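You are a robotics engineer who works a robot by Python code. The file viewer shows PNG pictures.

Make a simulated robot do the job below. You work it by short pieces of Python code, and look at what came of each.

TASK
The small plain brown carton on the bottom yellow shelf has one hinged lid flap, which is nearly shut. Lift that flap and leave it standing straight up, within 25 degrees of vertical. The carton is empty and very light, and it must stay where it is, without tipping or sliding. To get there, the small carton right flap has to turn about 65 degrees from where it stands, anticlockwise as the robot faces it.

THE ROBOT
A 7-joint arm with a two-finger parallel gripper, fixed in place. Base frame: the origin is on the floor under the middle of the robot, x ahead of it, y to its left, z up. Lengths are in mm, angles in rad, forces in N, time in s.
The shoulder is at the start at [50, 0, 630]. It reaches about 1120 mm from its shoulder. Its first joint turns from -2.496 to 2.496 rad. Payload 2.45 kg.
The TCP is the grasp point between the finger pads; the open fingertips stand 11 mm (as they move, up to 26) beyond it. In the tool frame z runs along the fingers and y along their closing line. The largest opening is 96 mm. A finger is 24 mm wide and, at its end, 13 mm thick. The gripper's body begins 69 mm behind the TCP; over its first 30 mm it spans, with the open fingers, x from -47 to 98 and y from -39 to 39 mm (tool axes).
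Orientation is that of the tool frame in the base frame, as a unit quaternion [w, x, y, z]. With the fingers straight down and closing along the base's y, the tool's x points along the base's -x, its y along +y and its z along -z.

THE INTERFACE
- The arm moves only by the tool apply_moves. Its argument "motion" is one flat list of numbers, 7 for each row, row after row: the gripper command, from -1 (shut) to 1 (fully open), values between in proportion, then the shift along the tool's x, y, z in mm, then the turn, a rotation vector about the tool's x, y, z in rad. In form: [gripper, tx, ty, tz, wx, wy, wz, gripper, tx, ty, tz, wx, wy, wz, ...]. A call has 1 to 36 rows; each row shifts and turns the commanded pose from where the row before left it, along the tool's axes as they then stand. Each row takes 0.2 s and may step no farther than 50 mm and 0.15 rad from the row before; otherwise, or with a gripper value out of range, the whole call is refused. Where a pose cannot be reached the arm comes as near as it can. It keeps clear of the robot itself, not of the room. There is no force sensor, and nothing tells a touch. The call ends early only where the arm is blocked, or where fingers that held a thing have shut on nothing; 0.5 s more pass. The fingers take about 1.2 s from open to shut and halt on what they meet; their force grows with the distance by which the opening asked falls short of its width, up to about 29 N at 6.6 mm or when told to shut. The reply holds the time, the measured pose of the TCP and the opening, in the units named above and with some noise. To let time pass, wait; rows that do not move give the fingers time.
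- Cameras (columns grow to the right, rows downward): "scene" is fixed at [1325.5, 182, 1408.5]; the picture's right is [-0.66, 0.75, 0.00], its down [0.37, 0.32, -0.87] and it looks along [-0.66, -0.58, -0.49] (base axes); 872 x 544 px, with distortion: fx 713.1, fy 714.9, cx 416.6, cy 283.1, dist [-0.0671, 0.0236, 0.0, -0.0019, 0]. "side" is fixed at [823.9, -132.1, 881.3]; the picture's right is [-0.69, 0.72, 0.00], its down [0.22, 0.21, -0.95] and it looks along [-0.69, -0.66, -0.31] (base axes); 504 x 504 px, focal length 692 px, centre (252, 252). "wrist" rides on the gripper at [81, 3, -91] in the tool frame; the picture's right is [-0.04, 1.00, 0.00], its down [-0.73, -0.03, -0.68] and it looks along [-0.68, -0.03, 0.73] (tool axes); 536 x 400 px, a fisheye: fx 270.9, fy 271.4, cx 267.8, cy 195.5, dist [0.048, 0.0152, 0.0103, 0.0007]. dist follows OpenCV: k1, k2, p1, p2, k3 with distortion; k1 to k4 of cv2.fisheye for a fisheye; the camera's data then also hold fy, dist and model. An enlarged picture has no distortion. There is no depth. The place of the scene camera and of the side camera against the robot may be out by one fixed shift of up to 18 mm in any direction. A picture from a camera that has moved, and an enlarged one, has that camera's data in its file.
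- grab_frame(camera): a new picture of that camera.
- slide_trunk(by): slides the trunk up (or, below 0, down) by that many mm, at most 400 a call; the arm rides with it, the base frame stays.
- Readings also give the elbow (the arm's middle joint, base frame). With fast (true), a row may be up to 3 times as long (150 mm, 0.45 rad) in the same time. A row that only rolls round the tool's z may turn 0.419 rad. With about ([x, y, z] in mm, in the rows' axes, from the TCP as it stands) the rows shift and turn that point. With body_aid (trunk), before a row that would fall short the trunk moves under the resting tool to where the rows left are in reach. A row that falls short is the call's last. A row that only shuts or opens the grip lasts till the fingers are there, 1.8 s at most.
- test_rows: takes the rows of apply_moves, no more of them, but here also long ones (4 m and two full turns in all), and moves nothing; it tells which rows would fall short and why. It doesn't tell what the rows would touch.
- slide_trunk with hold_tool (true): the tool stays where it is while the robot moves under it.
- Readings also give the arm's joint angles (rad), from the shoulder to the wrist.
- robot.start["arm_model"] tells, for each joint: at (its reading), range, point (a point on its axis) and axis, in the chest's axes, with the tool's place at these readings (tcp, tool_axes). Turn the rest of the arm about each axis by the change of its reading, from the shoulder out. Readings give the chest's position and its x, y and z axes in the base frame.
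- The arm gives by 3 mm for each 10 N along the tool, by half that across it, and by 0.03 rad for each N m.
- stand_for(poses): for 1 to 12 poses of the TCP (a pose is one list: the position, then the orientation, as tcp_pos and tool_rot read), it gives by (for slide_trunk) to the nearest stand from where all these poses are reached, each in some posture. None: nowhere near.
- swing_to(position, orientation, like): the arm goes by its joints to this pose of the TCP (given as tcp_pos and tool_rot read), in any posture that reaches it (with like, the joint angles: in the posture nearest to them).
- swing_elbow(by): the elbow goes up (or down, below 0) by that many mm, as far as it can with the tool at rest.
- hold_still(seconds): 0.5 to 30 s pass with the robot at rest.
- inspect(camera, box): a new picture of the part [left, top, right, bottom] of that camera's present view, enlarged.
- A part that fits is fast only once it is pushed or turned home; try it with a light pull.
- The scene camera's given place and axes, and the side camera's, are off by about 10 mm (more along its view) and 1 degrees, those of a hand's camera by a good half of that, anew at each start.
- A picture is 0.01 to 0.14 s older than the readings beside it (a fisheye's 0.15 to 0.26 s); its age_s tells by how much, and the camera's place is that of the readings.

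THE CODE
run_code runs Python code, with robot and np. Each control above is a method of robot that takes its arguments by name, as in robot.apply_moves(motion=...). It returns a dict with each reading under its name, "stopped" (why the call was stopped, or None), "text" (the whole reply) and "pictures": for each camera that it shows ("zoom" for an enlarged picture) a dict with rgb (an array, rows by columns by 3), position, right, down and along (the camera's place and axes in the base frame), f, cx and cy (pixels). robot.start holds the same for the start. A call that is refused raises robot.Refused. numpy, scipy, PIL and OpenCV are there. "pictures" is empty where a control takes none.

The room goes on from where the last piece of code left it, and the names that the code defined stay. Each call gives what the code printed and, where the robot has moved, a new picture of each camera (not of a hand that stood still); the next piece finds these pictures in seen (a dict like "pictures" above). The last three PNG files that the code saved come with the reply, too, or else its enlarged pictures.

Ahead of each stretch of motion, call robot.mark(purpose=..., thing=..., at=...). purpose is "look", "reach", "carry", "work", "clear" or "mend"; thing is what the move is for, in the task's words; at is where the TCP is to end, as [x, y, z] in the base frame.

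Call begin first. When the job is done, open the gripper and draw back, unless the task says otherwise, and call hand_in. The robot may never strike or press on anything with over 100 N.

Request:
begin()

```text
The code runs in /workdir/runs/start0.
t: 0.0
tcp_pos: [130.2, -570.0, 810.6]
tool_rot: [0.0, 0.0, 1.0, 0.0]
finger_gap: 96.3
joint angles: [1.021, 0.202, 0.262, 0.197, -0.424, 0.557, -1.382]
elbow: [88.6, -345.3, 1098.2]
trunk travel left (down, up): [-290.0, 350.0]
chest position: [-0.7, -0.4, 715.1]
chest axes: [[1.0, 0.0002, 0.0], [-0.0002, 1.0, 0.0001], [0.0, -0.0001, 1.0]]
at 0 s; pictures: scene, wrist, side
```

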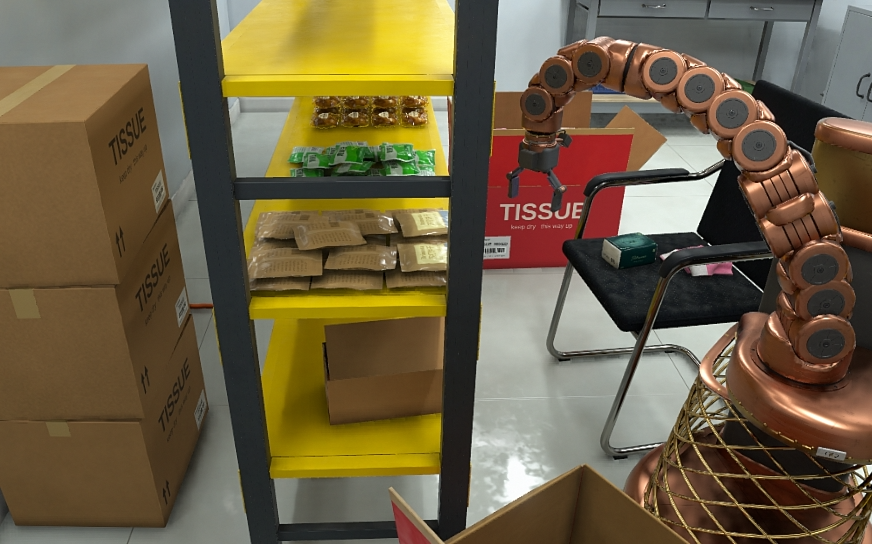

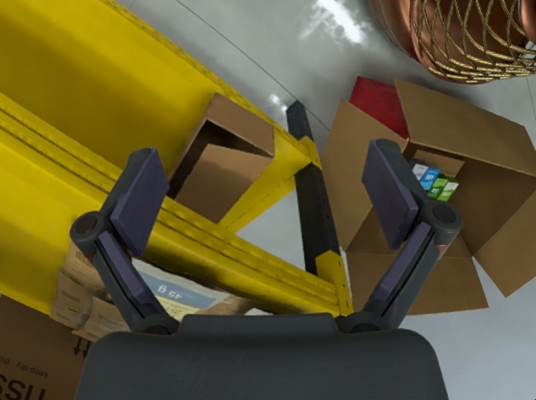

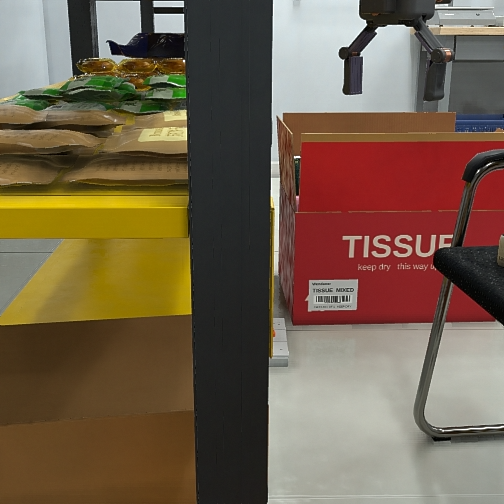

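```python
import numpy as np, json
from PIL import Image
S=robot.start
print({k:(v if k not in('pictures',) else None) for k,v in S.items()})
for c,p in S['pictures'].items():
    print(c,{k:v for k,v in p.items() if k!='rgb'})
a=robot.inspect(camera='scene',box=[290,290,480,450])
b=robot.inspect(camera='wrist',box=[140,70,320,250])
z1=a['pictures']['zoom'];z2=b['pictures']['zoom']
for z in (z1,z2): print({k:v for k,v in z.items() if k!='rgb'},z['rgb'].shape)
Image.fromarray(z1['rgb']).save('z1.png');Image.fromarray(z2['rgb']).save('z2.png')
```

```text
{'stopped': None, 'text': 't: 0.0\ntcp_pos: [130.2, -570.0, 810.6]\ntool_rot: [0.0, 0.0, 1.0, 0.0]\nfinger_gap: 96.3\njoint angles: [1.021, 0.202, 0.262, 0.197, -0.424, 0.557, -1.382]\nelbow: [88.6, -345.3, 1098.2]\ntrunk travel left (down, up): [-290.0, 350.0]\nchest position: [-0.7, -0.4, 715.1]\nchest axes: [[1.0, 0.0002, 0.0], [-0.0002, 1.0, 0.0001], [0.0, -0.0001, 1.0]]', 't': 0.0, 'tcp_pos': [130.2, -570.0, 810.6], 'tool_rot': [0.0, 0.0, 1.0, 0.0], 'finger_gap': 96.3, 'joint angles': [1.021, 0.202, 0.262, 0.197, -0.424, 0.557, -1.382], 'elbow': [88.6, -345.3, 1098.2], 'trunk travel left (down, up)': [-290.0, 350.0], 'chest position': [-0.7, -0.4, 715.1], 'chest axes': [[1.0, 0.0002, 0.0], [-0.0002, 1.0, 0.0001], [0.0, -0.0001, 1.0]], 'pictures': None, 'arm_model': {'at': [1.02032, 0.20263, 0.26162, 0.19687, -0.42464, 0.55589, -1.38265], 'range': [[-2.46091, 2.46091], [-0.41888, 0.64577], [-0.62832, 0.62832], [-0.29671, 0.64577], [-2.86234, 2.86234], [-0.68068, 0.68068], [-3.00197, 3.00197]], 'point': [[50.0, 0.1, -84.9], [71.8, -35.3, 132.4], [97.4, -111.4, 244.9], [87.9, -344.6, 384.7], [100.9, -412.7, 391.5], [131.0, -570.7, 307.4], [131.0, -570.7, 247.4]], 'axis': [[0.0, -0.0001, -1.0], [2.5568, 1.5694, -0.0003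], [0.8587, -1.3991, -1.1425], [3.5504, 0.8398, 1.6399], [0.1864, -0.9777, 0.0971], [2.9469, 0.5619, -0.0001], [0.0, -0.0003, -1.0]], 'slides': [False, False, False, False, False, False, False], 'tcp': [131.0, -570.8, 95.8], 'tool_axes': [[-1.0, -0.0002, 0.0], [-0.0002, 1.0, -0.0003], [0.0, -0.0003, -1.0]]}}
scene {'position': array([1325.5,  182. , 1408.5]), 'right': array([-0.6593,  0.7519,  0.    ]), 'down': array([ 0.3667,  0.3216, -0.873 ]), 'along': array([-0.6564, -0.5756, -0.4877]), 'f': 713.1, 'cx': 416.6, 'cy': 283.1, 'fy': 714.9, 'dist': array([-0.0671,  0.0236,  0.    , -0.0019,  0.    ]), 'model': 'radial', 'age_s': 0.052}
wrist {'position': array([  49.9, -570. ,  901.8]), 'right': array([3.860e-02, 9.992e-01, 3.000e-04]), 'down': array([ 0.7336, -0.0286,  0.679 ]), 'along': array([ 0.6785, -0.0259, -0.7341]), 'f': 270.9, 'cx': 267.8, 'cy': 195.5, 'fy': 271.4, 'dist': array([0.048 , 0.0152, 0.0103, 0.0007]), 'model': 'fisheye', 'age_s': 0.208}
side {'position': array([ 823.9, -132.1,  881.3]), 'right': array([-0.6928,  0.7211,  0.    ]), 'down': array([ 0.2226,  0.2139, -0.9512]), 'along': array([-0.6859, -0.659 , -0.3087]), 'f': 692.4, 'cx': 252.0, 'cy': 252.0, 'age_s': 0.041}
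{'position': array([1325.5,  182. , 1408.5]), 'right': array([-0.6593,  0.7519,  0.    ]), 'down': array([ 0.3667,  0.3216, -0.873 ]), 'along': array([-0.6564, -0.5756, -0.4877]), 'f': 2421.8, 'cx': 543.5, 'cy': -23.3, 'age_s': 0.052} (545, 872, 3)
{'position': array([  49.9, -570. ,  901.8]), 'right': array([3.860e-02, 9.992e-01, 3.000e-04]), 'down': array([ 0.7336, -0.0286,  0.679 ]), 'along': array([ 0.6785, -0.0259, -0.7341]), 'f': 718.9, 'cx': 386.5, 'cy': 379.2, 'age_s': 0.208} (536, 536, 3)
at 0 s; pictures: z1.png, z2.png
```

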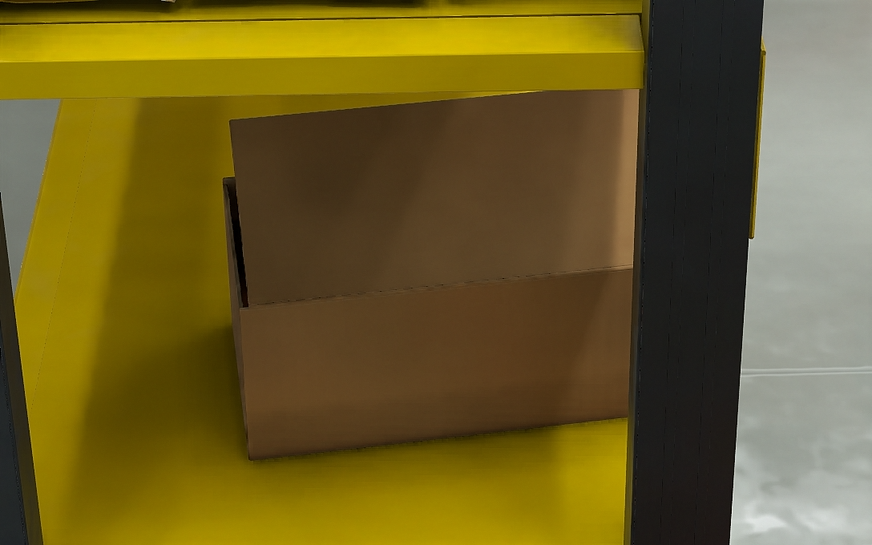

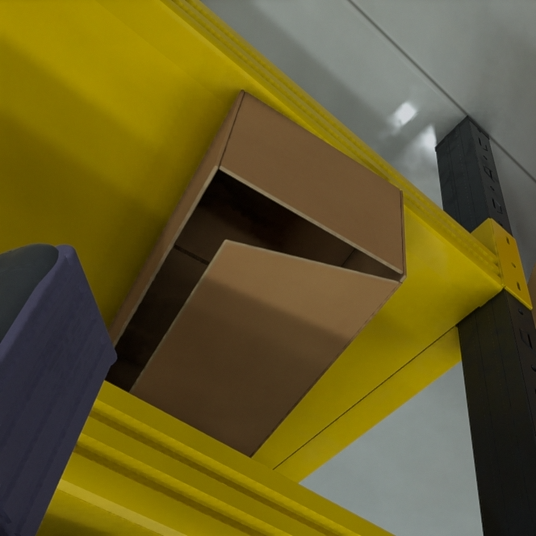

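```python
import cv2
def ray(p,u,v):
    fx=p['f'];fy=p.get('fy',fx)
    K=np.array([[fx,0,p['cx']],[0,fy,p['cy']],[0,0,1]])
    pt=np.array([[[u,v]]],float)
    m=p.get('model')
    if m=='fisheye': x,y=cv2.fisheye.undistortPoints(pt,K,np.array(p['dist']))[0,0]
    elif m=='radial': x,y=cv2.undistortPoints(pt,K,np.array(p['dist']))[0,0]
    else: x,y=(u-p['cx'])/fx,(v-p['cy'])/fy
    d=x*np.array(p['right'])+y*np.array(p['down'])+np.array(p['along'])
    return np.array(p['position'],float),d/np.linalg.norm(d)
def proj(p,X):
    X=np.atleast_2d(np.array(X,float))-p['position']
    C=np.stack([X@p['right'],X@p['down'],X@p['along']],1)
    fx=p['f'];fy=p.get('fy',fx)
    K=np.array([[fx,0,p['cx']],[0,fy,p['cy']],[0,0,1]])
    m=p.get('model')
    if m=='fisheye':
        r=np.hypot(C[:,0],C[:,1]);th=np.arctan2(r,C[:,2]);k=p['dist']
        td=th*(1+k[0]*th**2+k[1]*th**4+k[2]*th**6+k[3]*th**8)
        return np.stack([fx*td*C[:,0]/r+p['cx'],fy*td*C[:,1]/r+p['cy']],1)
    d=np.array(p['dist']) if m=='radial' else np.zeros(5)
    return cv2.projectPoints(C,np.zeros(3),np.zeros(3),K,d)[0][:,0]
def tri(rs):
    A=np.zeros((3,3));b=np.zeros(3)
    for o,d in rs:
        M=np.eye(3)-np.outer(d,d);A+=M;b+=M@o
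    X=np.linalg.solve(A,b)
    return X,[round(float(np.linalg.norm(np.cross(X-o,d))),1) for o,d in rs]
def onz(r,z):
    o,d=r;return o+d*(z-o[2])/d[2]
def up(p,name,s=2):
    im=Image.fromarray(p['rgb']);im.resize((im.width*s,im.height*s),Image.LANCZOS).save(name)
np.set_printoptions(precision=3,suppress=True)
P0=S['pictures']
up(P0['scene'],'a.png');up(P0['wrist'],'b.png',3);up(P0['side'],'c.png')
```

```text
at 0 s; pictures: a.png, b.png, c.png
```

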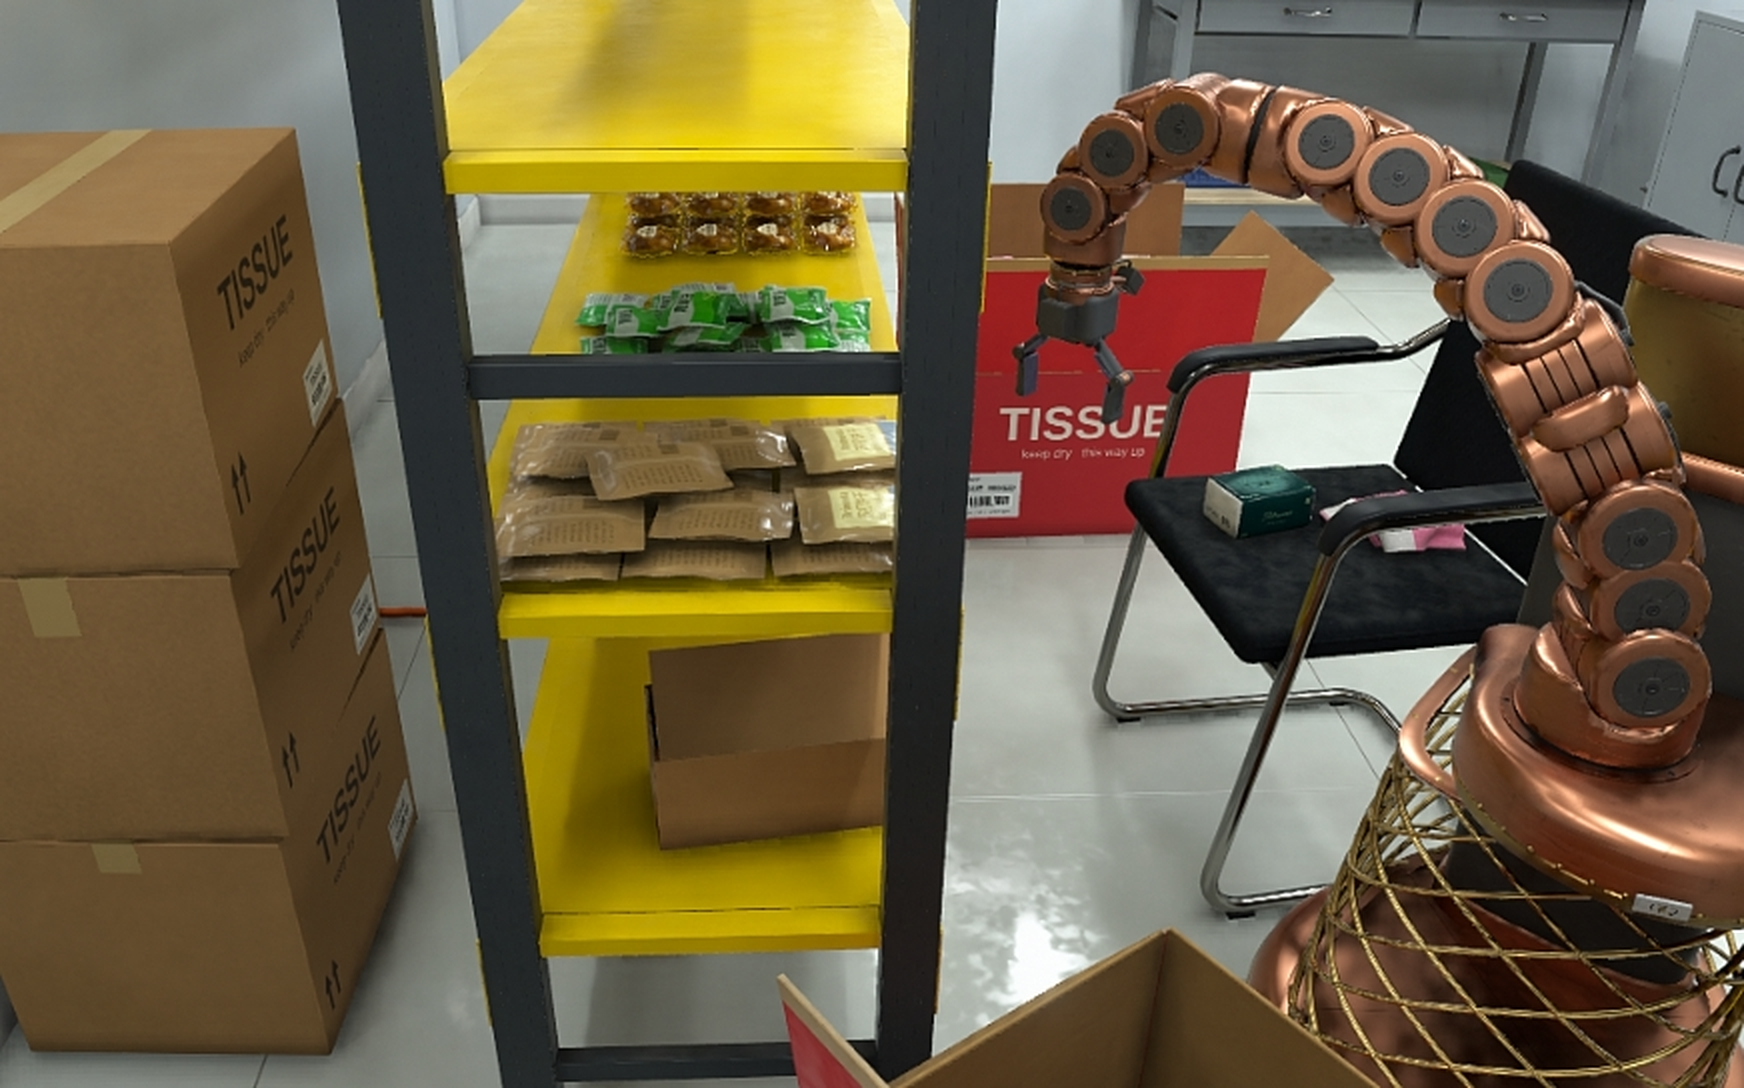

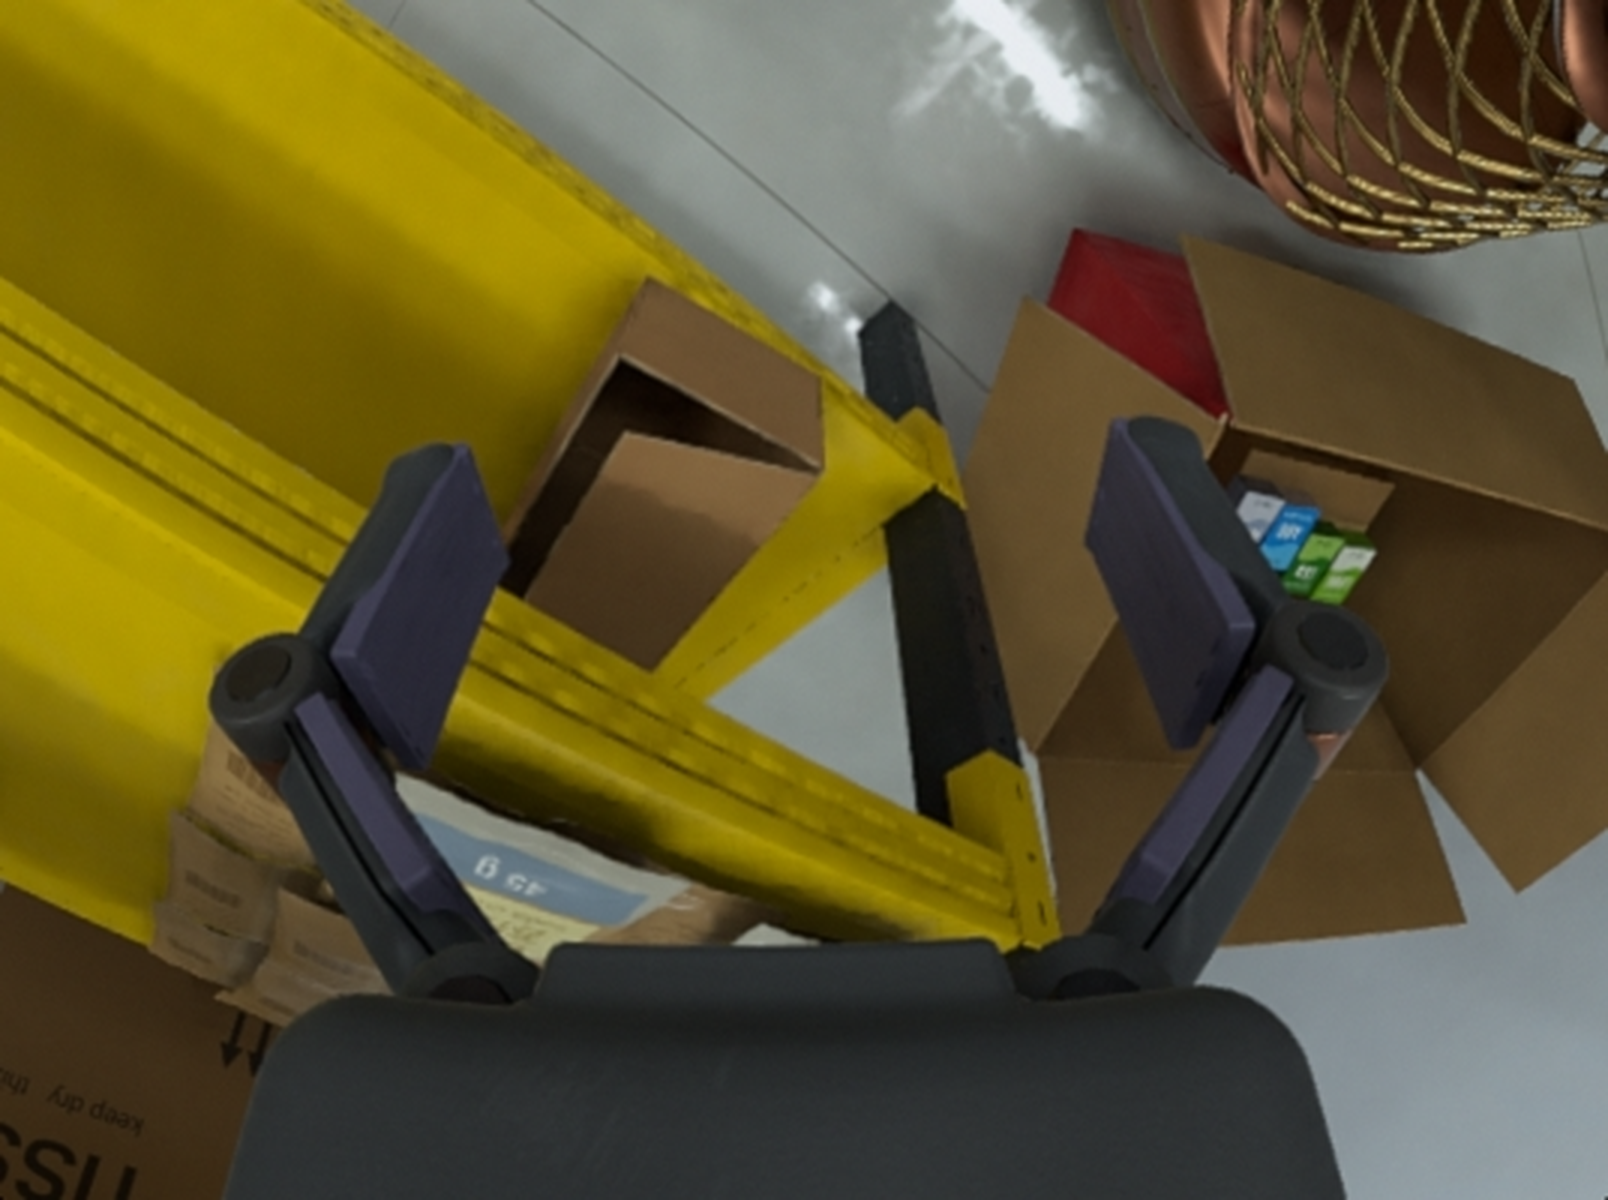

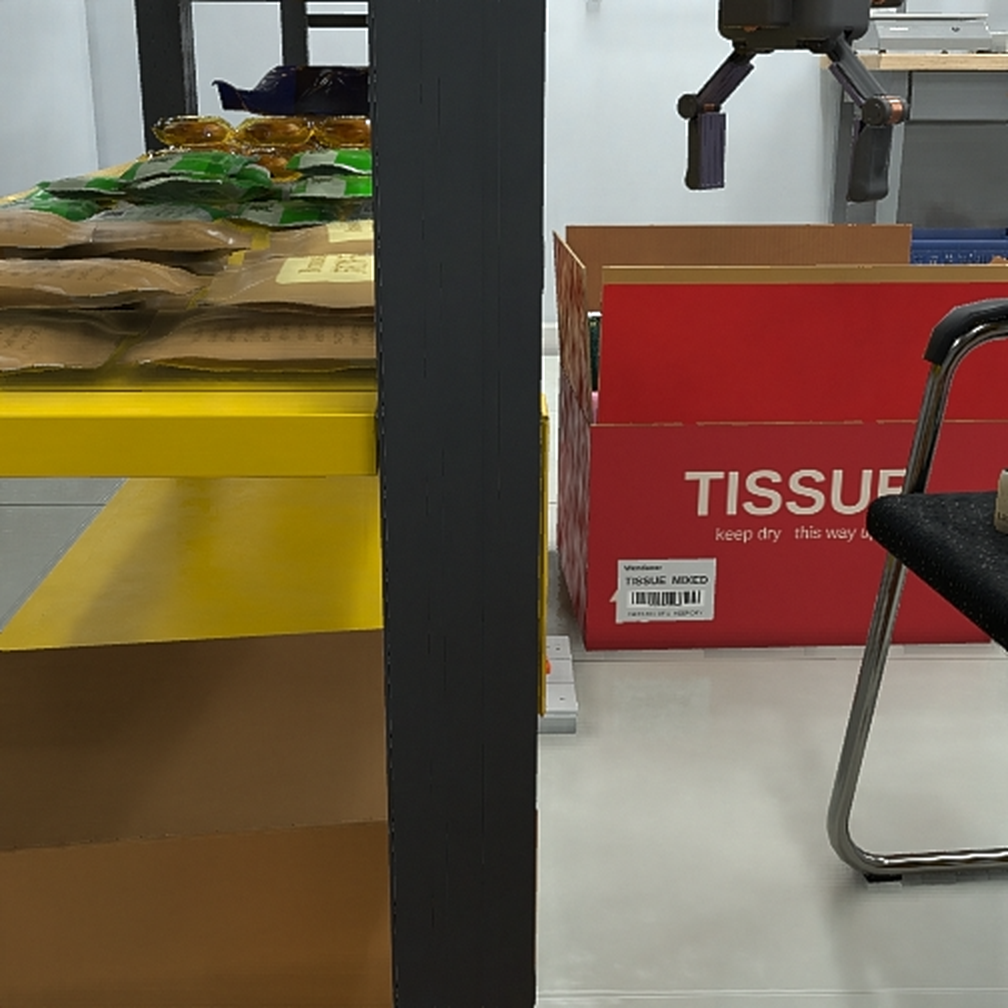

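```python
from scipy.optimize import least_squares
from scipy.spatial.transform import Rotation as Rot
def adj(p,e):
    q=dict(p);R=Rot.from_rotvec(e[3:6]).as_matrix()
    q['position']=np.array(p['position'])+e[:3]
    for k in('right','down','along'):q[k]=R@np.array(p[k])
    return q
def model(x):
    H=x[:3];yaw,W,L,Hh,F,ang,ins=x[3:10]
    a=np.array([np.cos(yaw),np.sin(yaw),0]) # into the shelf
    r=np.array([a[1],-a[0],0]) # to the right looking in
    z=np.array([0,0,1.])
    f=r*np.cos(ang)+z*np.sin(ang)
    return dict(nth=H,ntf=H+W*r,nbh=H-Hh*z,nbf=H+W*r-Hh*z,fth=H+L*a,ftf=H+L*a+W*r,fbh=H+L*a-Hh*z,fbf=H+L*a+W*r-Hh*z,
      fn=H+ins*a+F*f,ff=H+(L-ins)*a+F*f)
def lined(p,A,B,uv):
    o,d=ray(p,*uv);n=np.cross(A-o,B-o);n/=np.linalg.norm(n);return n@d*p['f']
print(proj(P0['scene'],[[130.2,-570+54,799.6],[130.2,-570-54,799.6]])*2)
print(proj(P0['side'],[[130.2,-570+54,799.6],[130.2,-570-54,799.6]])*2)
def res(x):
    m=model(x);es,ed,ew=x[10:16],x[16:22],x[22:28]
    s=adj(z1,es);w=adj(z2,ew);d=adj(P0['side'],ed);s0=adj(P0['scene'],es)
    r=[]
    for k,uv in dict(nbf=(244,91),ntf=(219,166),nbh=(403,192),nth=(405,277),fn=(225,240)).items(): r+=list((proj(w,m[k])[0]-uv)/1.5)
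    for A,B,uv in [('nth','fth',(252,456)),('fn','ff',(131,392)),('ntf','ftf',(112,345))]: r.append(lined(w,m[A],m[B],uv)/1.5)
    for k,uv in dict(fbh=(249,460),fth=(241,308),ftf=(223,178),ff=(230,120)).items(): r+=list((proj(s,m[k])[0]-uv)/2)
    for A,B,uv in [('nth','fth',(632,266)),('fn','ff',(540,91)),('nbh','fbh',(627,417))]: r.append(lined(s,m[A],m[B],uv)/2)
    for A,B,uv in [('fn','ff',(0,325.5)),('fn','ff',(192,314.5)),('nth','fth',(0,425.5)),('nth','fth',(194,410))]: r.append(lined(d,m[A],m[B],uv)/1.5)
    T=[[130.2,-570+54,799.6],[130.2,-570-54,799.6]]
    r+=list((proj(s0,T)-np.array([[1113,420],[1026,394]])/2).ravel()/1.5)
    r+=list((proj(d,T)-np.array([[868,200],[705,189]])/2).ravel()/1.5)
    r+=list(es[:3]/12)+list(es[3:]/0.015)+list(ed[:3]/12)+list(ed[3:]/0.015)+list(ew[:3]/4)+list(ew[3:]/0.007)
    return np.array(r)
x0=np.r_[480,-420,450,-0.8,150,220,110,140,0.43,3,np.zeros(18)]
so=least_squares(res,x0,x_scale=np.r_[[10]*3,.1,10,10,10,10,.1,1,([10]*3+[.01]*3)*3])
X=so.x;print(X,so.cost);print(so.fun)
print(np.sqrt(np.diag(np.linalg.inv(so.jac.T@so.jac))))
for k,v in model(X).items():print(k,v)
```

```text
[[1085.362  440.126]
 [1000.752  412.994]]
[[878.226 212.317]
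 [715.257 198.707]]
[ 334.297 -566.992  490.031   -0.651  142.574  303.546  120.32   135.688
    0.436    6.892    5.4     -5.286   -9.682    0.01    -0.003    0.016
   -0.15     4.417   -4.828    0.003    0.      -0.002    0.048    0.062
   -0.184    0.002    0.001   -0.001] 4.919876549540814
[ 0.732 -0.185 -1.242  0.082 -0.379  0.063  0.481  0.08   0.607  0.119
 -0.41  -0.708  0.867  0.593  0.176 -0.815  0.264  0.019 -0.082  0.284
  0.01   0.154 -0.162 -0.474  0.106 -0.204  0.108  0.046 -0.392  0.491
  0.252 -0.153 -0.148  0.333  0.195 -0.36   0.45  -0.44  -0.807  0.663
 -0.222  1.065 -0.013  0.368 -0.402  0.181  0.018 -0.167  0.012  0.016
 -0.046  0.327  0.184 -0.183]
[ 5.21   5.039  3.999  0.007  1.6    6.707  1.704  1.369  0.01   1.106
 10.492  9.72   9.761  0.006  0.006  0.006  8.633  7.245  7.985  0.009
  0.009  0.01   3.967  3.942  3.46   0.005  0.006  0.006]
nth [ 334.297 -566.992  490.031]
ntf [ 247.889 -680.399  490.031]
nbh [ 334.297 -566.992  369.711]
nbf [ 247.889 -680.399  369.711]
fth [ 575.745 -750.957  490.031]
ftf [ 489.337 -864.364  490.031]
fbh [ 575.745 -750.957  369.711]
fbf [ 489.337 -864.364  369.711]
fn [ 265.221 -669.024  547.274]
ff [ 495.705 -844.635  547.274]
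at 0 s; pictures: none, as the robot has not moved
```

```python
sc=adj(P0['scene'],X[10:16]);sd=adj(P0['side'],X[16:22]);wr=adj(P0['wrist'],X[22:28]);z2a=adj(z2,X[22:28]);z1a=adj(z1,X[10:16])
print('post foot',[onz(ray(z2a,*uv),0) for uv in [(467,116),(436,146),(489,137)]])
print('bottom shelf front',[onz(ray(z2a,*uv),370) for uv in [(165,0),(250,77),(502,285),(457,325),(275,468)]])
print('bottom shelf end, scene',[onz(ray(sc,u/2,v/2),370) for u,v in [(541,913),(878,906),(541,930),(878,924),(549,640),(523,770)]])
# bracket of mid shelf
print('bracket top',tri([ray(sc,963/2,610/2),ray(sd,545/2,397/2)]))
print('bracket bot',tri([ray(sc,957/2,720/2),ray(sd,543/2,715/2),ray(wr,1020/3,768/3)]))
for z in (700,720,740,760,780):
    print(z,'mid top',[onz(ray(sc,u/2,v/2),z)[:2] for u,v in [(500,592),(892,589),(862,195)]], [onz(ray(sd,u/2,v/2),z)[:2] for u,v in [(0,391),(375,391)]])
for z in (640,660,680,700,720):
    print(z,'beam bottom',[onz(ray(wr,u/3,v/3),z)[:2] for u,v in [(0,278),(360,505),(700,700),(950,825)]])
print('chair feet',[onz(ray(sc,u/2,v/2),0) for u,v in [(1128,718),(1238,915),(1340,703)]])
print('chair foot side',onz(ray(sd,882/2,878/2),0))
print('seat corner',tri([ray(sc,1128/2,488/2),ray(sd,868/2,505/2)]))
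print('armrest front',tri([ray(sc,1176/2,388/2),ray(sd,935/2,360/2)]))
c=robot.inspect(camera='scene',box=[520,60,872,480]);Image.fromarray(c['pictures']['zoom']['rgb']).save('z3.png')
c=robot.inspect(camera='wrist',box=[120,170,380,340]);z4=c['pictures']['zoom'];up(z4,'z4.png')
c=robot.inspect(camera='scene',box=[480,30,640,220]);z5=c['pictures']['zoom'];up(z5,'z5.png',1)
```

```text
post foot [array([ 428.855, -479.882,    0.   ]), array([ 467.357, -519.135,    0.   ]), array([ 457.905, -450.249,    0.   ])]
bottom shelf front [array([ 185.029, -723.831,  370.   ]), array([ 238.115, -675.022,  370.   ]), array([ 429.352, -479.869,  370.   ]), array([ 473.44, -519.04,  370.  ]), array([ 671.601, -719.948,  370.   ])]
bottom shelf end, scene [array([ 723.352, -769.552,  370.   ]), array([ 481.934, -522.365,  370.   ]), array([ 738.548, -750.045,  370.   ]), array([ 501.762, -505.329,  370.   ]), array([  394.935, -1175.244,   370.   ]), array([ 590.414, -974.276,  370.   ])]
bracket top (array([ 484.844, -433.927,  765.167]), [1.3, 1.3])
bracket bot (array([ 458.084, -454.508,  627.446]), [1.6, 2.0, 0.6])
700 mid top [array([ 674.078, -843.94 ]), array([ 415.076, -571.401]), array([ -628.539, -1521.347])] [array([ 480.39 , -835.927]), array([ 337.762, -689.396])]
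720 mid top [array([ 692.876, -814.729]), array([ 441.287, -549.991]), array([ -572.461, -1472.749])] [array([ 519.304, -755.66 ]), array([ 392.841, -625.736])]
740 mid top [array([ 711.674, -785.519]), array([ 467.497, -528.58 ]), array([ -516.382, -1424.15 ])] [array([ 558.218, -675.393]), array([ 447.919, -562.076])]
760 mid top [array([ 730.472, -756.308]), array([ 493.708, -507.169]), array([ -460.303, -1375.552])] [array([ 597.131, -595.126]), array([ 502.997, -498.416])]
780 mid top [array([ 749.27 , -727.097]), array([ 519.919, -485.758]), array([ -404.225, -1326.954])] [array([ 636.045, -514.859]), array([ 558.075, -434.755])]
640 beam bottom [array([ 102.49 , -906.439]), array([ 234.864, -769.578]), array([ 367.145, -634.491]), array([ 498.768, -494.769])]
660 beam bottom [array([  98.473, -880.714]), array([ 220.728, -754.316]), array([ 342.896, -629.556]), array([ 464.456, -500.515])]
680 beam bottom [array([  94.456, -854.989]), array([ 206.591, -739.054]), array([ 318.647, -624.621]), array([ 430.145, -506.262])]
700 beam bottom [array([  90.44 , -829.264]), array([ 192.455, -723.792]), array([ 294.398, -619.686]), array([ 395.834, -512.008])]
720 beam bottom [array([  86.423, -803.539]), array([ 178.318, -708.53 ]), array([ 270.149, -614.751]), array([ 361.522, -517.755])]
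chair feet [array([-446.598, -755.528,    0.   ]), array([-147.346, -387.24 ,    0.   ]), array([-730.808, -506.867,    0.   ])]
chair foot side [-438.899 -747.86     0.   ]
seat corner (array([-390.752, -777.974,  442.78 ]), [1.2, 1.2])
armrest front (array([-485.728, -768.906,  578.355]), [0.7, 0.7])
at 0 s; pictures: z3.png, z4.png, z5.png
```

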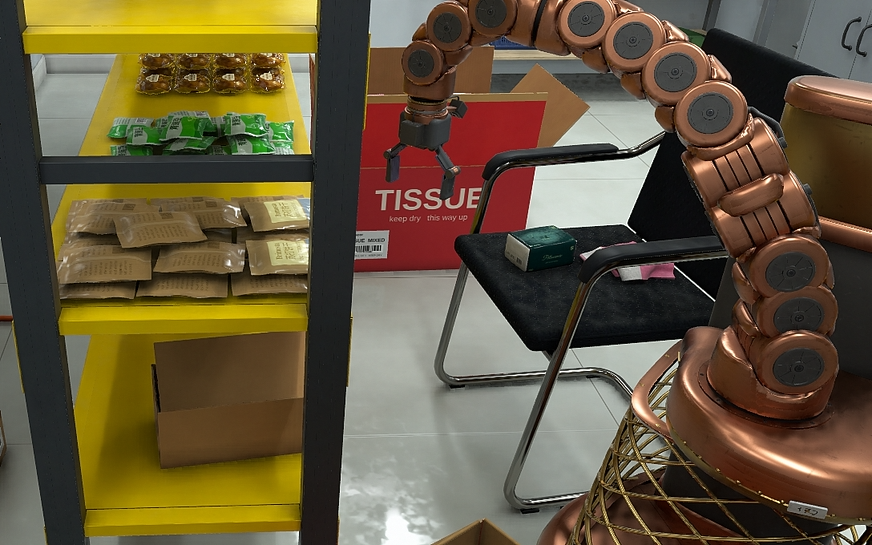

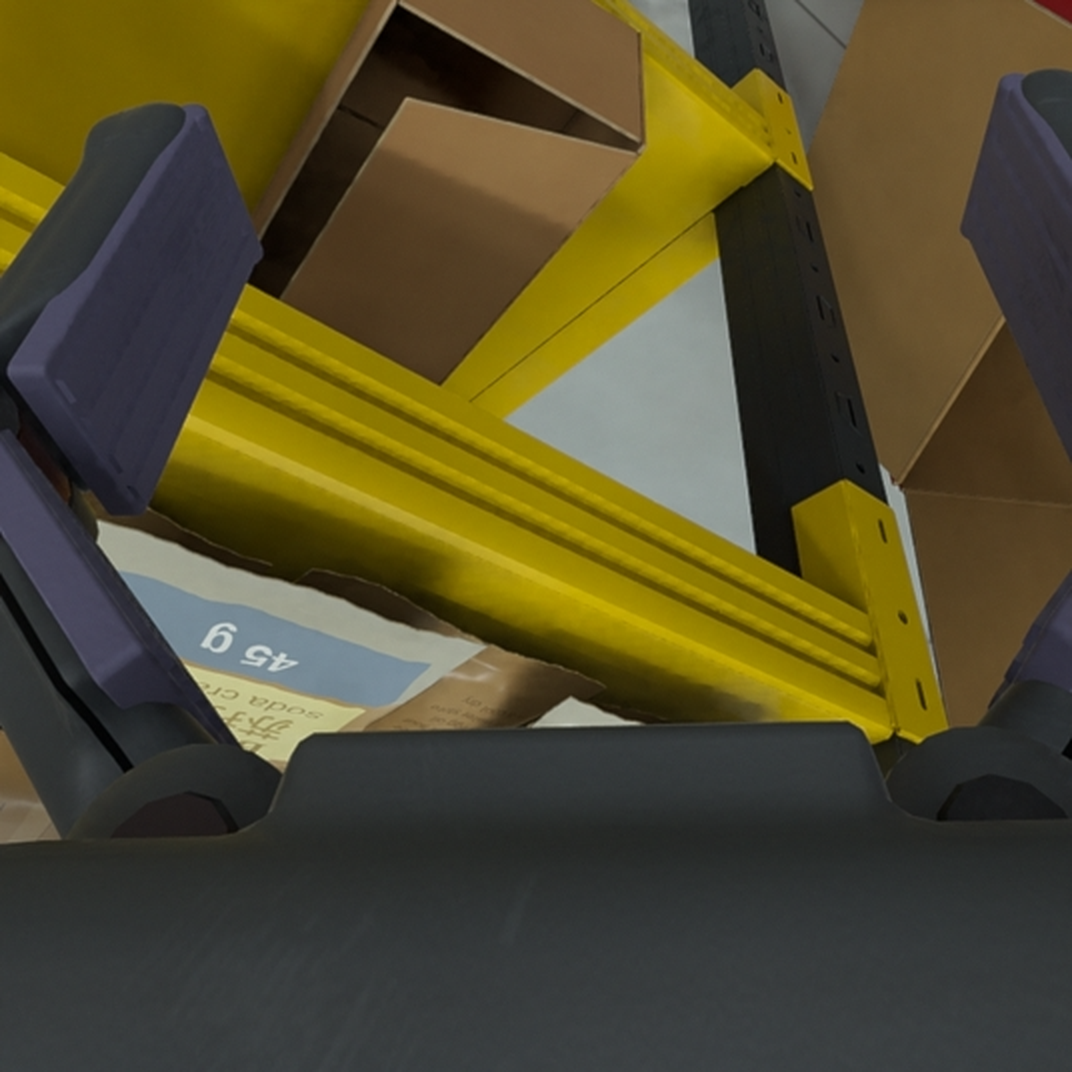

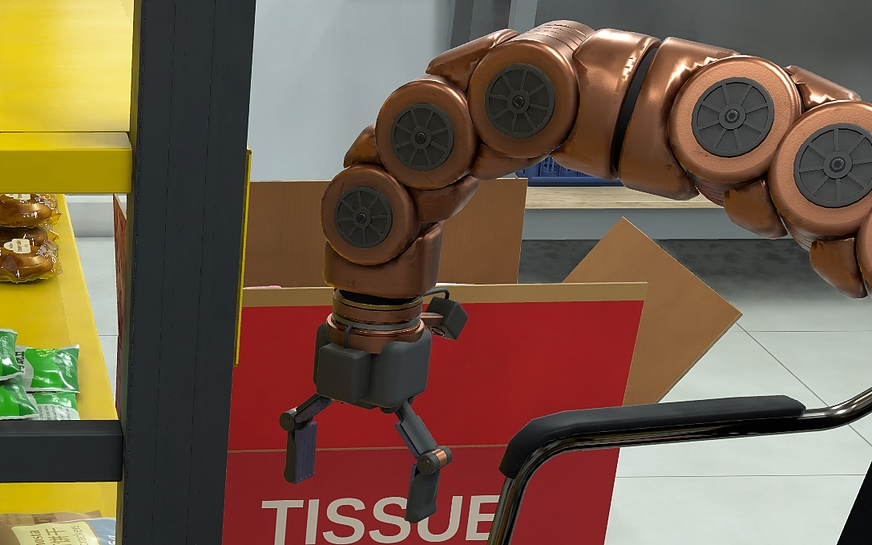

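```python
H=X[:3].copy();yaw=X[3]
av=np.array([np.cos(yaw),np.sin(yaw),0]);rv=np.array([av[1],-av[0],0]);zv=np.array([0,0,1.])
def quat(R):
    q=Rot.from_matrix(R).as_quat();return [float(q[3]),float(q[0]),float(q[1]),float(q[2])]
def mat(q): return Rot.from_quat([q[1],q[2],q[3],q[0]]).as_matrix()
def pose(deg,rad=112,dep=20,sg=1,lean=0):
    t=np.radians(deg);f=rv*np.cos(t)+zv*np.sin(t)
    l=np.radians(lean)
    z=av*np.cos(l)-f*np.sin(l);x=sg*(f*np.cos(l)+av*np.sin(l));y=np.cross(z,x)
    return H+dep*av+rad*f,np.stack([x,y,z],1)
def pl(p): return [float(v) for v in p[0]]+quat(p[1])
for sg in (1,-1):
  for lean in (0,15,30):
    ps=[pose(25,dep=-70,sg=sg,lean=lean)]+[pose(d,sg=sg,lean=lean) for d in (25,50,75,100)]+[pose(90,dep=-70,sg=sg,lean=lean)]
    try:
        r=robot.stand_for(poses=[pl(p) for p in ps]);print(sg,lean,r['text'])
    except robot.Refused as e: print(sg,lean,e)
```

```text
1 0 by: 0.0
1 15 by: 0.0
1 30 by: 0.0
-1 0 by: 0.0
-1 15 by: 0.0
-1 30 by: 0.0
at 0 s; pictures: scene, wrist, side
```

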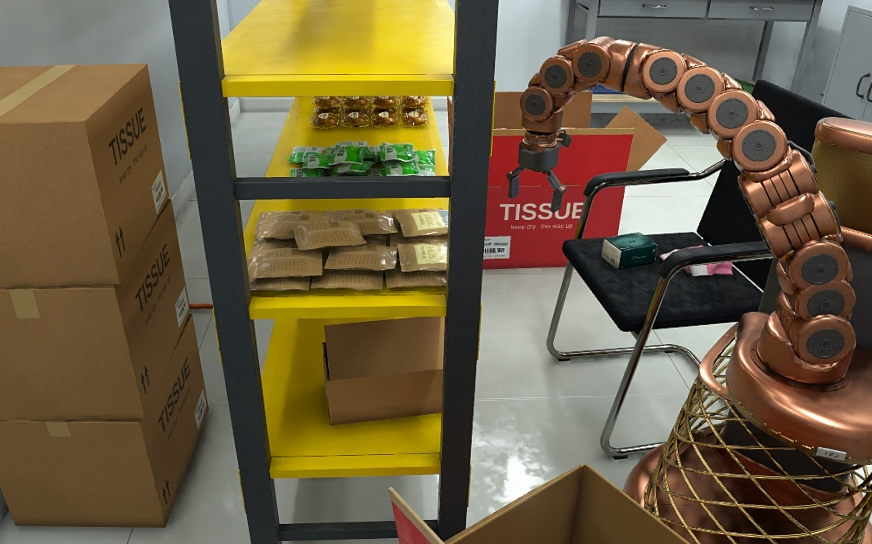

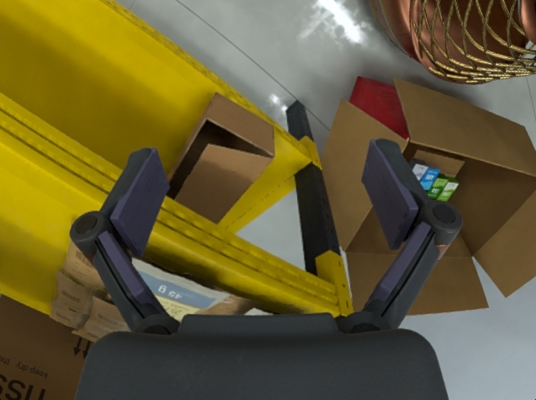

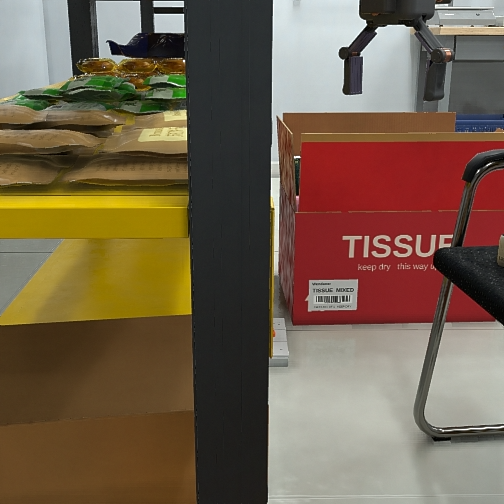

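```python
from scipy.spatial.transform import Slerp
def rows(p0,ps,g):
    out=[];P,R=p0
    gs=g if hasattr(g,'__len__') else [g]*len(ps)
    for (Q,Sx),gg in zip(ps,gs):
        out+=[float(gg)]+[float(v) for v in R.T@(Q-P)]+[float(v) for v in Rot.from_matrix(R.T@Sx).as_rotvec()]
        P,R=Q,Sx
    return out
def interp(p0,p1,n,ctrl=None):
    sl=Slerp([0,1],Rot.from_matrix([p0[1],p1[1]]));o=[]
    for i in range(1,n+1):
        t=i/n
        P=p0[0]*(1-t)+p1[0]*t if ctrl is None else (1-t)**2*p0[0]+2*t*(1-t)*np.array(ctrl)+t*t*p1[0]
        o.append((P,sl(t).as_matrix()))
    return o
cur=(np.array(S['tcp_pos']),mat(S['tool_rot']))
for sg in (1,-1):
  for lean in (0,15,30):
    pre=pose(25,dep=-70,sg=sg,lean=lean)
    ps=interp(cur,pre,18)+interp(pre,pose(25,sg=sg,lean=lean),3)+[pose(d,sg=sg,lean=lean) for d in range(33,106,8)]+[pose(90,sg=sg,lean=lean),pose(90,dep=-100,sg=sg,lean=lean)]
    r=robot.test_rows(motion=rows(cur,ps,0));print(sg,lean,pre[0],r['text'])
print(r)
```

```text
1 0 [ 217.099 -605.309  537.365] would fall short: row 33 (row 33: joint 4, 6, 7 at its end (1 is at the shoulder); short by 26.0 mm and 0.0 rad; another posture of the arm reaches the last pose; with body_aid the robot looks for a place from which the rows are in reach)
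1 15 [ 217.099 -605.309  537.365] would fall short: row 11, 12, 13, 14, 15, 16, 17, 18, 19, 20, 21, 22, 23, 24, 25, 26, 27 (row 11: joint 3 at its end (1 is at the shoulder); short by 3.0 mm and 0.017 rad; another posture of the arm reaches the last pose; with body_aid the robot looks for a place from which the rows are in reach)
1 30 [ 217.099 -605.309  537.365] would fall short: row 12, 13, 14, 15, 16, 17, 18, 19, 20, 21, 22, 23, 24, 25, 26, 27, 28, 29 (row 12: joint 3, 7 at its end (1 is at the shoulder); short by 17.0 mm and 0.122 rad; another posture of the arm reaches the last pose; with body_aid the robot looks for a place from which the rows are in reach)
-1 0 [ 217.099 -605.309  537.365] would fall short: row 28, 29, 30, 31, 32, 33 (row 28: joint 3, 7 at its end (1 is at the shoulder); short by 6.0 mm and 0.052 rad; another posture of the arm reaches the last pose; with body_aid the robot looks for a place from which the rows are in reach)
-1 15 [ 217.099 -605.309  537.365] would fall short: row 29, 30, 31, 32, 33 (row 29: joint 3, 7 at its end (1 is at the shoulder); short by 16.0 mm and 0.14 rad; another posture of the arm reaches the last pose; with body_aid the robot looks for a place from which the rows are in reach)
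-1 30 [ 217.099 -605.309  537.365] every row is in reach
{'stopped': None, 'text': 'every row is in reach', 'every row is in reach': '', 'pictures': {}}
at 0 s; pictures: scene, wrist, side
```

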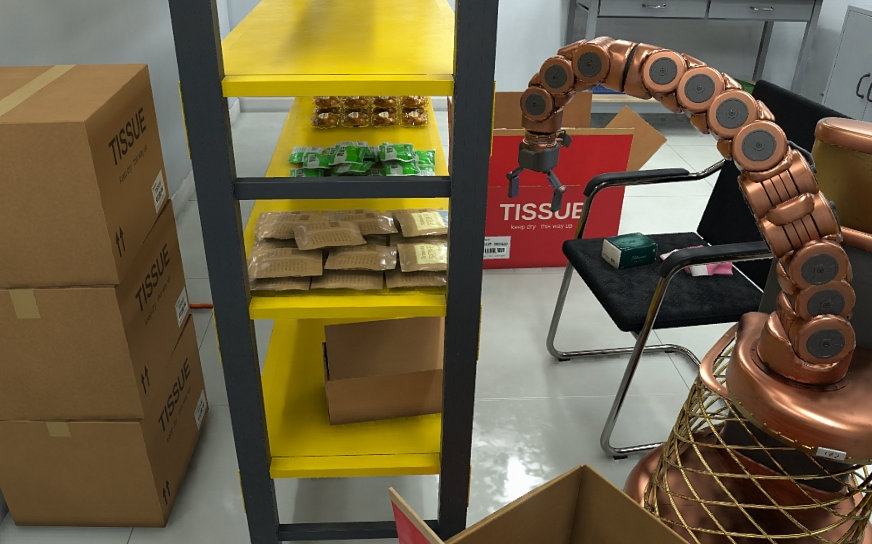

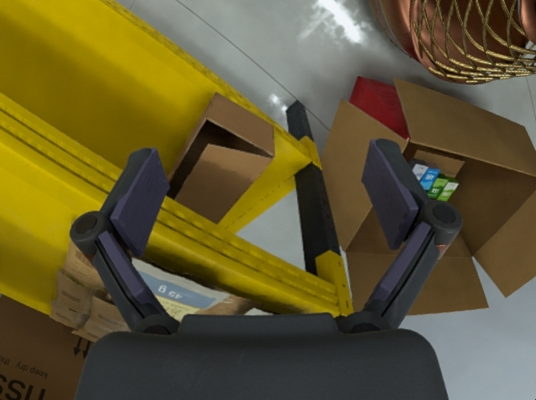

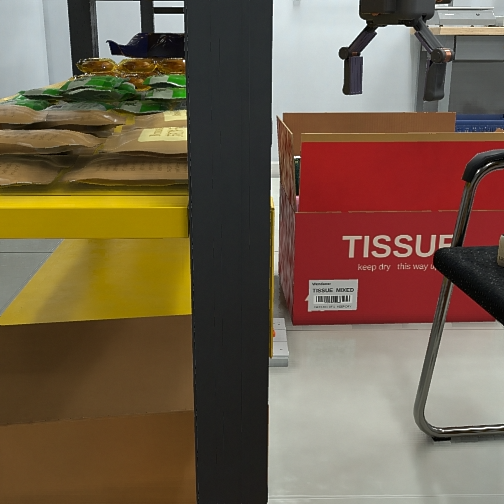

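```python
AM=S['arm_model'];q0=np.array(AM['at']);rng=np.array(AM['range'])
def Rx(a):c,s=np.cos(a),np.sin(a);return np.array([[1,0,0],[0,c,-s],[0,s,c]])
def Ry(a):c,s=np.cos(a),np.sin(a);return np.array([[c,0,s],[0,1,0],[-s,0,c]])
def Rz(a):c,s=np.cos(a),np.sin(a);return np.array([[c,-s,0],[s,c,0],[0,0,1]])
def fk(q,Ls,ch=715.1):
    P=np.array([50,0,ch-85.]);R=Rz(-q[0]);pts=[P];key=[P]
    def st(l):
        nonlocal P
        P=P+R[:,2]*l;pts.append(P)
    for l in (Ls[0],Ls[1],Ls[1]): st(l);R=R@Ry(q[1])
    key.append(P)
    for l in (Ls[2],Ls[3]): st(l);R=R@Rx(q[2])
    key.append(P)
    for l in (Ls[4],Ls[5],Ls[5],Ls[5]): st(l);R=R@Ry(q[3])
    key.append(P)
    st(Ls[6]);R=R@Rz(q[4]);key.append(P)
    for l in (Ls[7],Ls[8],Ls[8]): st(l);R=R@Ry(q[5])
    key.append(P)
    st(Ls[9]);R=R@Rz(q[6]+Ls[11]);key.append(P)
    st(Ls[10]);key.append(P)
    return P,R,np.array(pts),np.array(key)
def rr(L):
    P,R,_,k=fk(q0,L,0)
    return np.r_[(k-np.array(AM['point']+[AM['tcp']])).ravel(),100*(R-np.array(AM['tool_axes']).T).ravel()]
s_=least_squares(rr,np.r_[85,[70]*8,60,150,1.]);Ls=s_.x;print(Ls,s_.cost)
mid=rng.mean(1);half=(rng[:,1]-rng[:,0])/2
def ik(p,qi,ch=715.1,w=1.0,wm=0.0):
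    def r(q):
        P,R,_,_=fk(q,Ls,ch)
        return np.r_[P-p[0],300*Rot.from_matrix(R.T@p[1]).as_rotvec(),w*(q-qi)*[1,3,2,4,1,3,1],wm*((q-mid)/half)**3]
    s=least_squares(r,np.clip(qi,rng[:,0]+1e-4,rng[:,1]-1e-4),bounds=(rng[:,0],rng[:,1]))
    return s.x,np.linalg.norm(s.fun[:6])
for ch in (715,600,500):
 for sg,lean in ((1,0),(-1,0)):
    pre=pose(25,dep=-70,sg=sg,lean=lean)
    ps=interp(cur,pre,18)+interp(pre,pose(25,sg=sg,lean=lean),3)+[pose(d,sg=sg,lean=lean) for d in range(33,106,8)]+[pose(90,sg=sg,lean=lean),pose(90,dep=-100,sg=sg,lean=lean)]
    q=q0.copy();print(ch,sg,lean)
    for i,p in enumerate(ps):
        q,e=ik(p,q,ch,w=2,wm=1)
        if i in(5,11,17,20,24,28,30,32):print(i,q,round(e,1),fk(q,Ls,ch)[3][3])
```

```text
[ 85.163  69.655  70.175  69.203  69.665  69.704  69.662  61.813  69.721
  60.    151.6     0.   ] 0.02019049730220433
715 1 0
5 [ 1.229  0.116  0.328  0.46  -0.869  0.156 -1.298] 0.0 [  10.549 -296.977 1066.814]
11 [ 1.582  0.219  0.104  0.579 -0.78  -0.288 -1.727] 0.0 [   8.941 -350.885  963.598]
17 [ 1.661  0.43   0.125  0.47  -1.247 -0.506 -2.063] 0.0 [ -42.348 -423.504  761.197]
20 [ 1.446  0.445  0.144  0.417 -1.084 -0.484 -1.925] 0.0 [  38.417 -446.469  757.062]
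24 [ 1.405  0.392  0.173  0.473 -1.078 -0.477 -2.582] 0.0 [  46.797 -429.27   803.02 ]
28 [ 1.511  0.348 -0.199  0.541 -0.509 -0.585 -3.002] 0.0 [ 149.066 -392.822  832.247]
30 [ 1.468  0.338 -0.431  0.568 -0.034 -0.634 -3.002] 0.0 [ 227.231 -334.938  811.953]
32 [ 1.702  0.312 -0.325  0.62  -0.559 -0.681 -3.002] 16.1 [ 102.615 -366.879  840.418]
715 -1 0
5 [ 1.139  0.223  0.408  0.253 -0.035  0.453 -1.219] 0.0 [  -9.107 -370.715 1022.614]
11 [ 1.316  0.286  0.505  0.361  0.585  0.334 -1.491] 0.0 [ -78.966 -376.068  902.346]
17 [ 1.34   0.428  0.488  0.434  1.495  0.445 -1.99 ] 0.0 [ -58.545 -390.757  749.296]
20 [ 1.183  0.447  0.398  0.388  1.799  0.456 -1.872] 0.0 [  33.29  -428.882  750.124]
24 [ 1.204  0.39   0.42   0.449  1.784  0.424 -2.579] 0.0 [  25.14  -411.717  790.536]
28 [ 0.981  0.361  0.628  0.424  1.482  0.37  -3.002] 36.0 [  28.273 -382.48   790.733]
30 [ 0.898  0.365  0.628  0.378  1.356  0.371 -3.002] 84.7 [  48.648 -391.066  798.56 ]
32 [ 1.431  0.339  0.628  0.503  1.054  0.323 -3.002] 60.4 [-110.15  -330.149  791.58 ]
600 1 0
5 [ 1.13   0.075  0.313  0.389 -0.632  0.268 -1.493] 0.0 [  12.792 -260.719 1006.937]
11 [ 1.506  0.129  0.298  0.56  -0.931 -0.133 -1.737] 0.0 [ -37.052 -288.151  915.284]
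17 [ 1.567  0.325  0.328  0.507 -1.491 -0.407 -2.   ] 0.0 [ -75.228 -380.672  739.1  ]
20 [ 1.339  0.345  0.317  0.449 -1.308 -0.404 -1.882] 0.0 [   9.726 -415.742  736.832]
24 [ 1.34   0.292  0.317  0.497 -1.244 -0.383 -2.537] 0.0 [  13.87  -392.615  778.08 ]
28 [ 1.435  0.25  -0.033  0.566 -0.739 -0.503 -3.002] 0.0 [ 112.52  -366.254  824.113]
30 [ 1.391  0.233 -0.292  0.598 -0.311 -0.583 -3.002] 0.0 [ 204.842 -318.038  811.671]
32 [ 1.682  0.208 -0.189  0.646 -0.811 -0.62  -3.002] 5.4 [  69.986 -333.733  832.664]
600 -1 0
5 [ 1.4    0.217  0.186  0.222  0.285  0.536 -1.152] 0.0 [   4.151 -355.055  977.602]
11 [ 1.406  0.219  0.408  0.371  0.588  0.347 -1.272] 0.0 [ -79.805 -349.805  872.447]
17 [ 1.437  0.318  0.52   0.487  1.403  0.35  -1.951] 0.0 [ -91.556 -357.297  719.963]
20 [ 1.243  0.341  0.427  0.434  1.7    0.38  -1.863] 0.0 [   1.681 -406.285  728.596]
24 [ 1.279  0.289  0.409  0.489  1.79   0.354 -2.546] 0.0 [   1.895 -385.996  768.189]
28 [ 1.435  0.25  -0.033  0.566  2.403  0.503 -3.002] 0.0 [ 112.513 -366.256  824.114]
30 [ 1.391  0.233 -0.292  0.598  2.831  0.583 -3.002] 0.0 [ 204.832 -318.043  811.677]
32 [ 1.682  0.208 -0.189  0.646  2.331  0.62  -3.002] 5.4 [  69.98  -333.731  832.67 ]
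500 1 0
5 [ 1.369  0.088  0.066  0.321  0.026  0.352 -1.804] 0.0 [  61.92  -233.771  962.435]
11 [ 1.36   0.059  0.443  0.51  -0.395  0.011 -2.346] 0.0 [ -62.666 -243.958  846.769]
17 [ 1.517  0.236  0.455  0.515 -1.659 -0.311 -1.847] 0.0 [ -95.201 -333.706  702.713]
20 [ 1.298  0.263  0.391  0.456 -1.429 -0.329 -1.772] 0.0 [  -8.812 -381.872  707.498]
24 [ 1.315  0.213  0.356  0.498 -1.299 -0.311 -2.407] 0.0 [   0.727 -356.37   749.407]
28 [ 1.364  0.176  0.16   0.557 -0.956 -0.379 -3.002] 0.0 [  59.051 -330.243  793.515]
30 [ 1.382  0.154 -0.161  0.59  -0.56  -0.491 -3.002] 0.0 [ 162.063 -290.442  802.326]
32 [ 1.676  0.114 -0.067  0.646 -0.967 -0.519 -2.895] 0.1 [  41.898 -275.033  821.291]
500 -1 0
5 [ 1.715  0.237 -0.013  0.126  0.642  0.645 -0.996] 0.0 [   7.108 -352.306  907.404]
11 [ 1.603  0.188  0.187  0.365  0.881  0.405 -1.171] 0.0 [ -53.143 -330.685  851.21 ]
17 [ 1.516  0.236  0.456  0.515  1.481  0.31  -1.846] 0.0 [ -95.315 -333.603  702.552]
20 [ 1.29   0.262  0.401  0.455  1.7    0.326 -1.77 ] 0.0 [  -9.846 -381.147  706.334]
24 [ 1.3    0.212  0.379  0.496  1.816  0.303 -2.412] 0.0 [  -2.815 -355.336  746.093]
28 [ 1.364  0.176  0.16   0.557  2.185  0.379 -3.002] 0.0 [  59.026 -330.248  793.51 ]
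30 [ 1.382  0.154 -0.161  0.59   2.582  0.491 -3.002] 0.0 [ 162.054 -290.446  802.33 ]
32 [ 1.676  0.114 -0.067  0.646  2.173  0.518 -2.896] 0.1 [  41.63  -275.048  821.286]
at 0 s; pictures: none, as the robot has not moved
```

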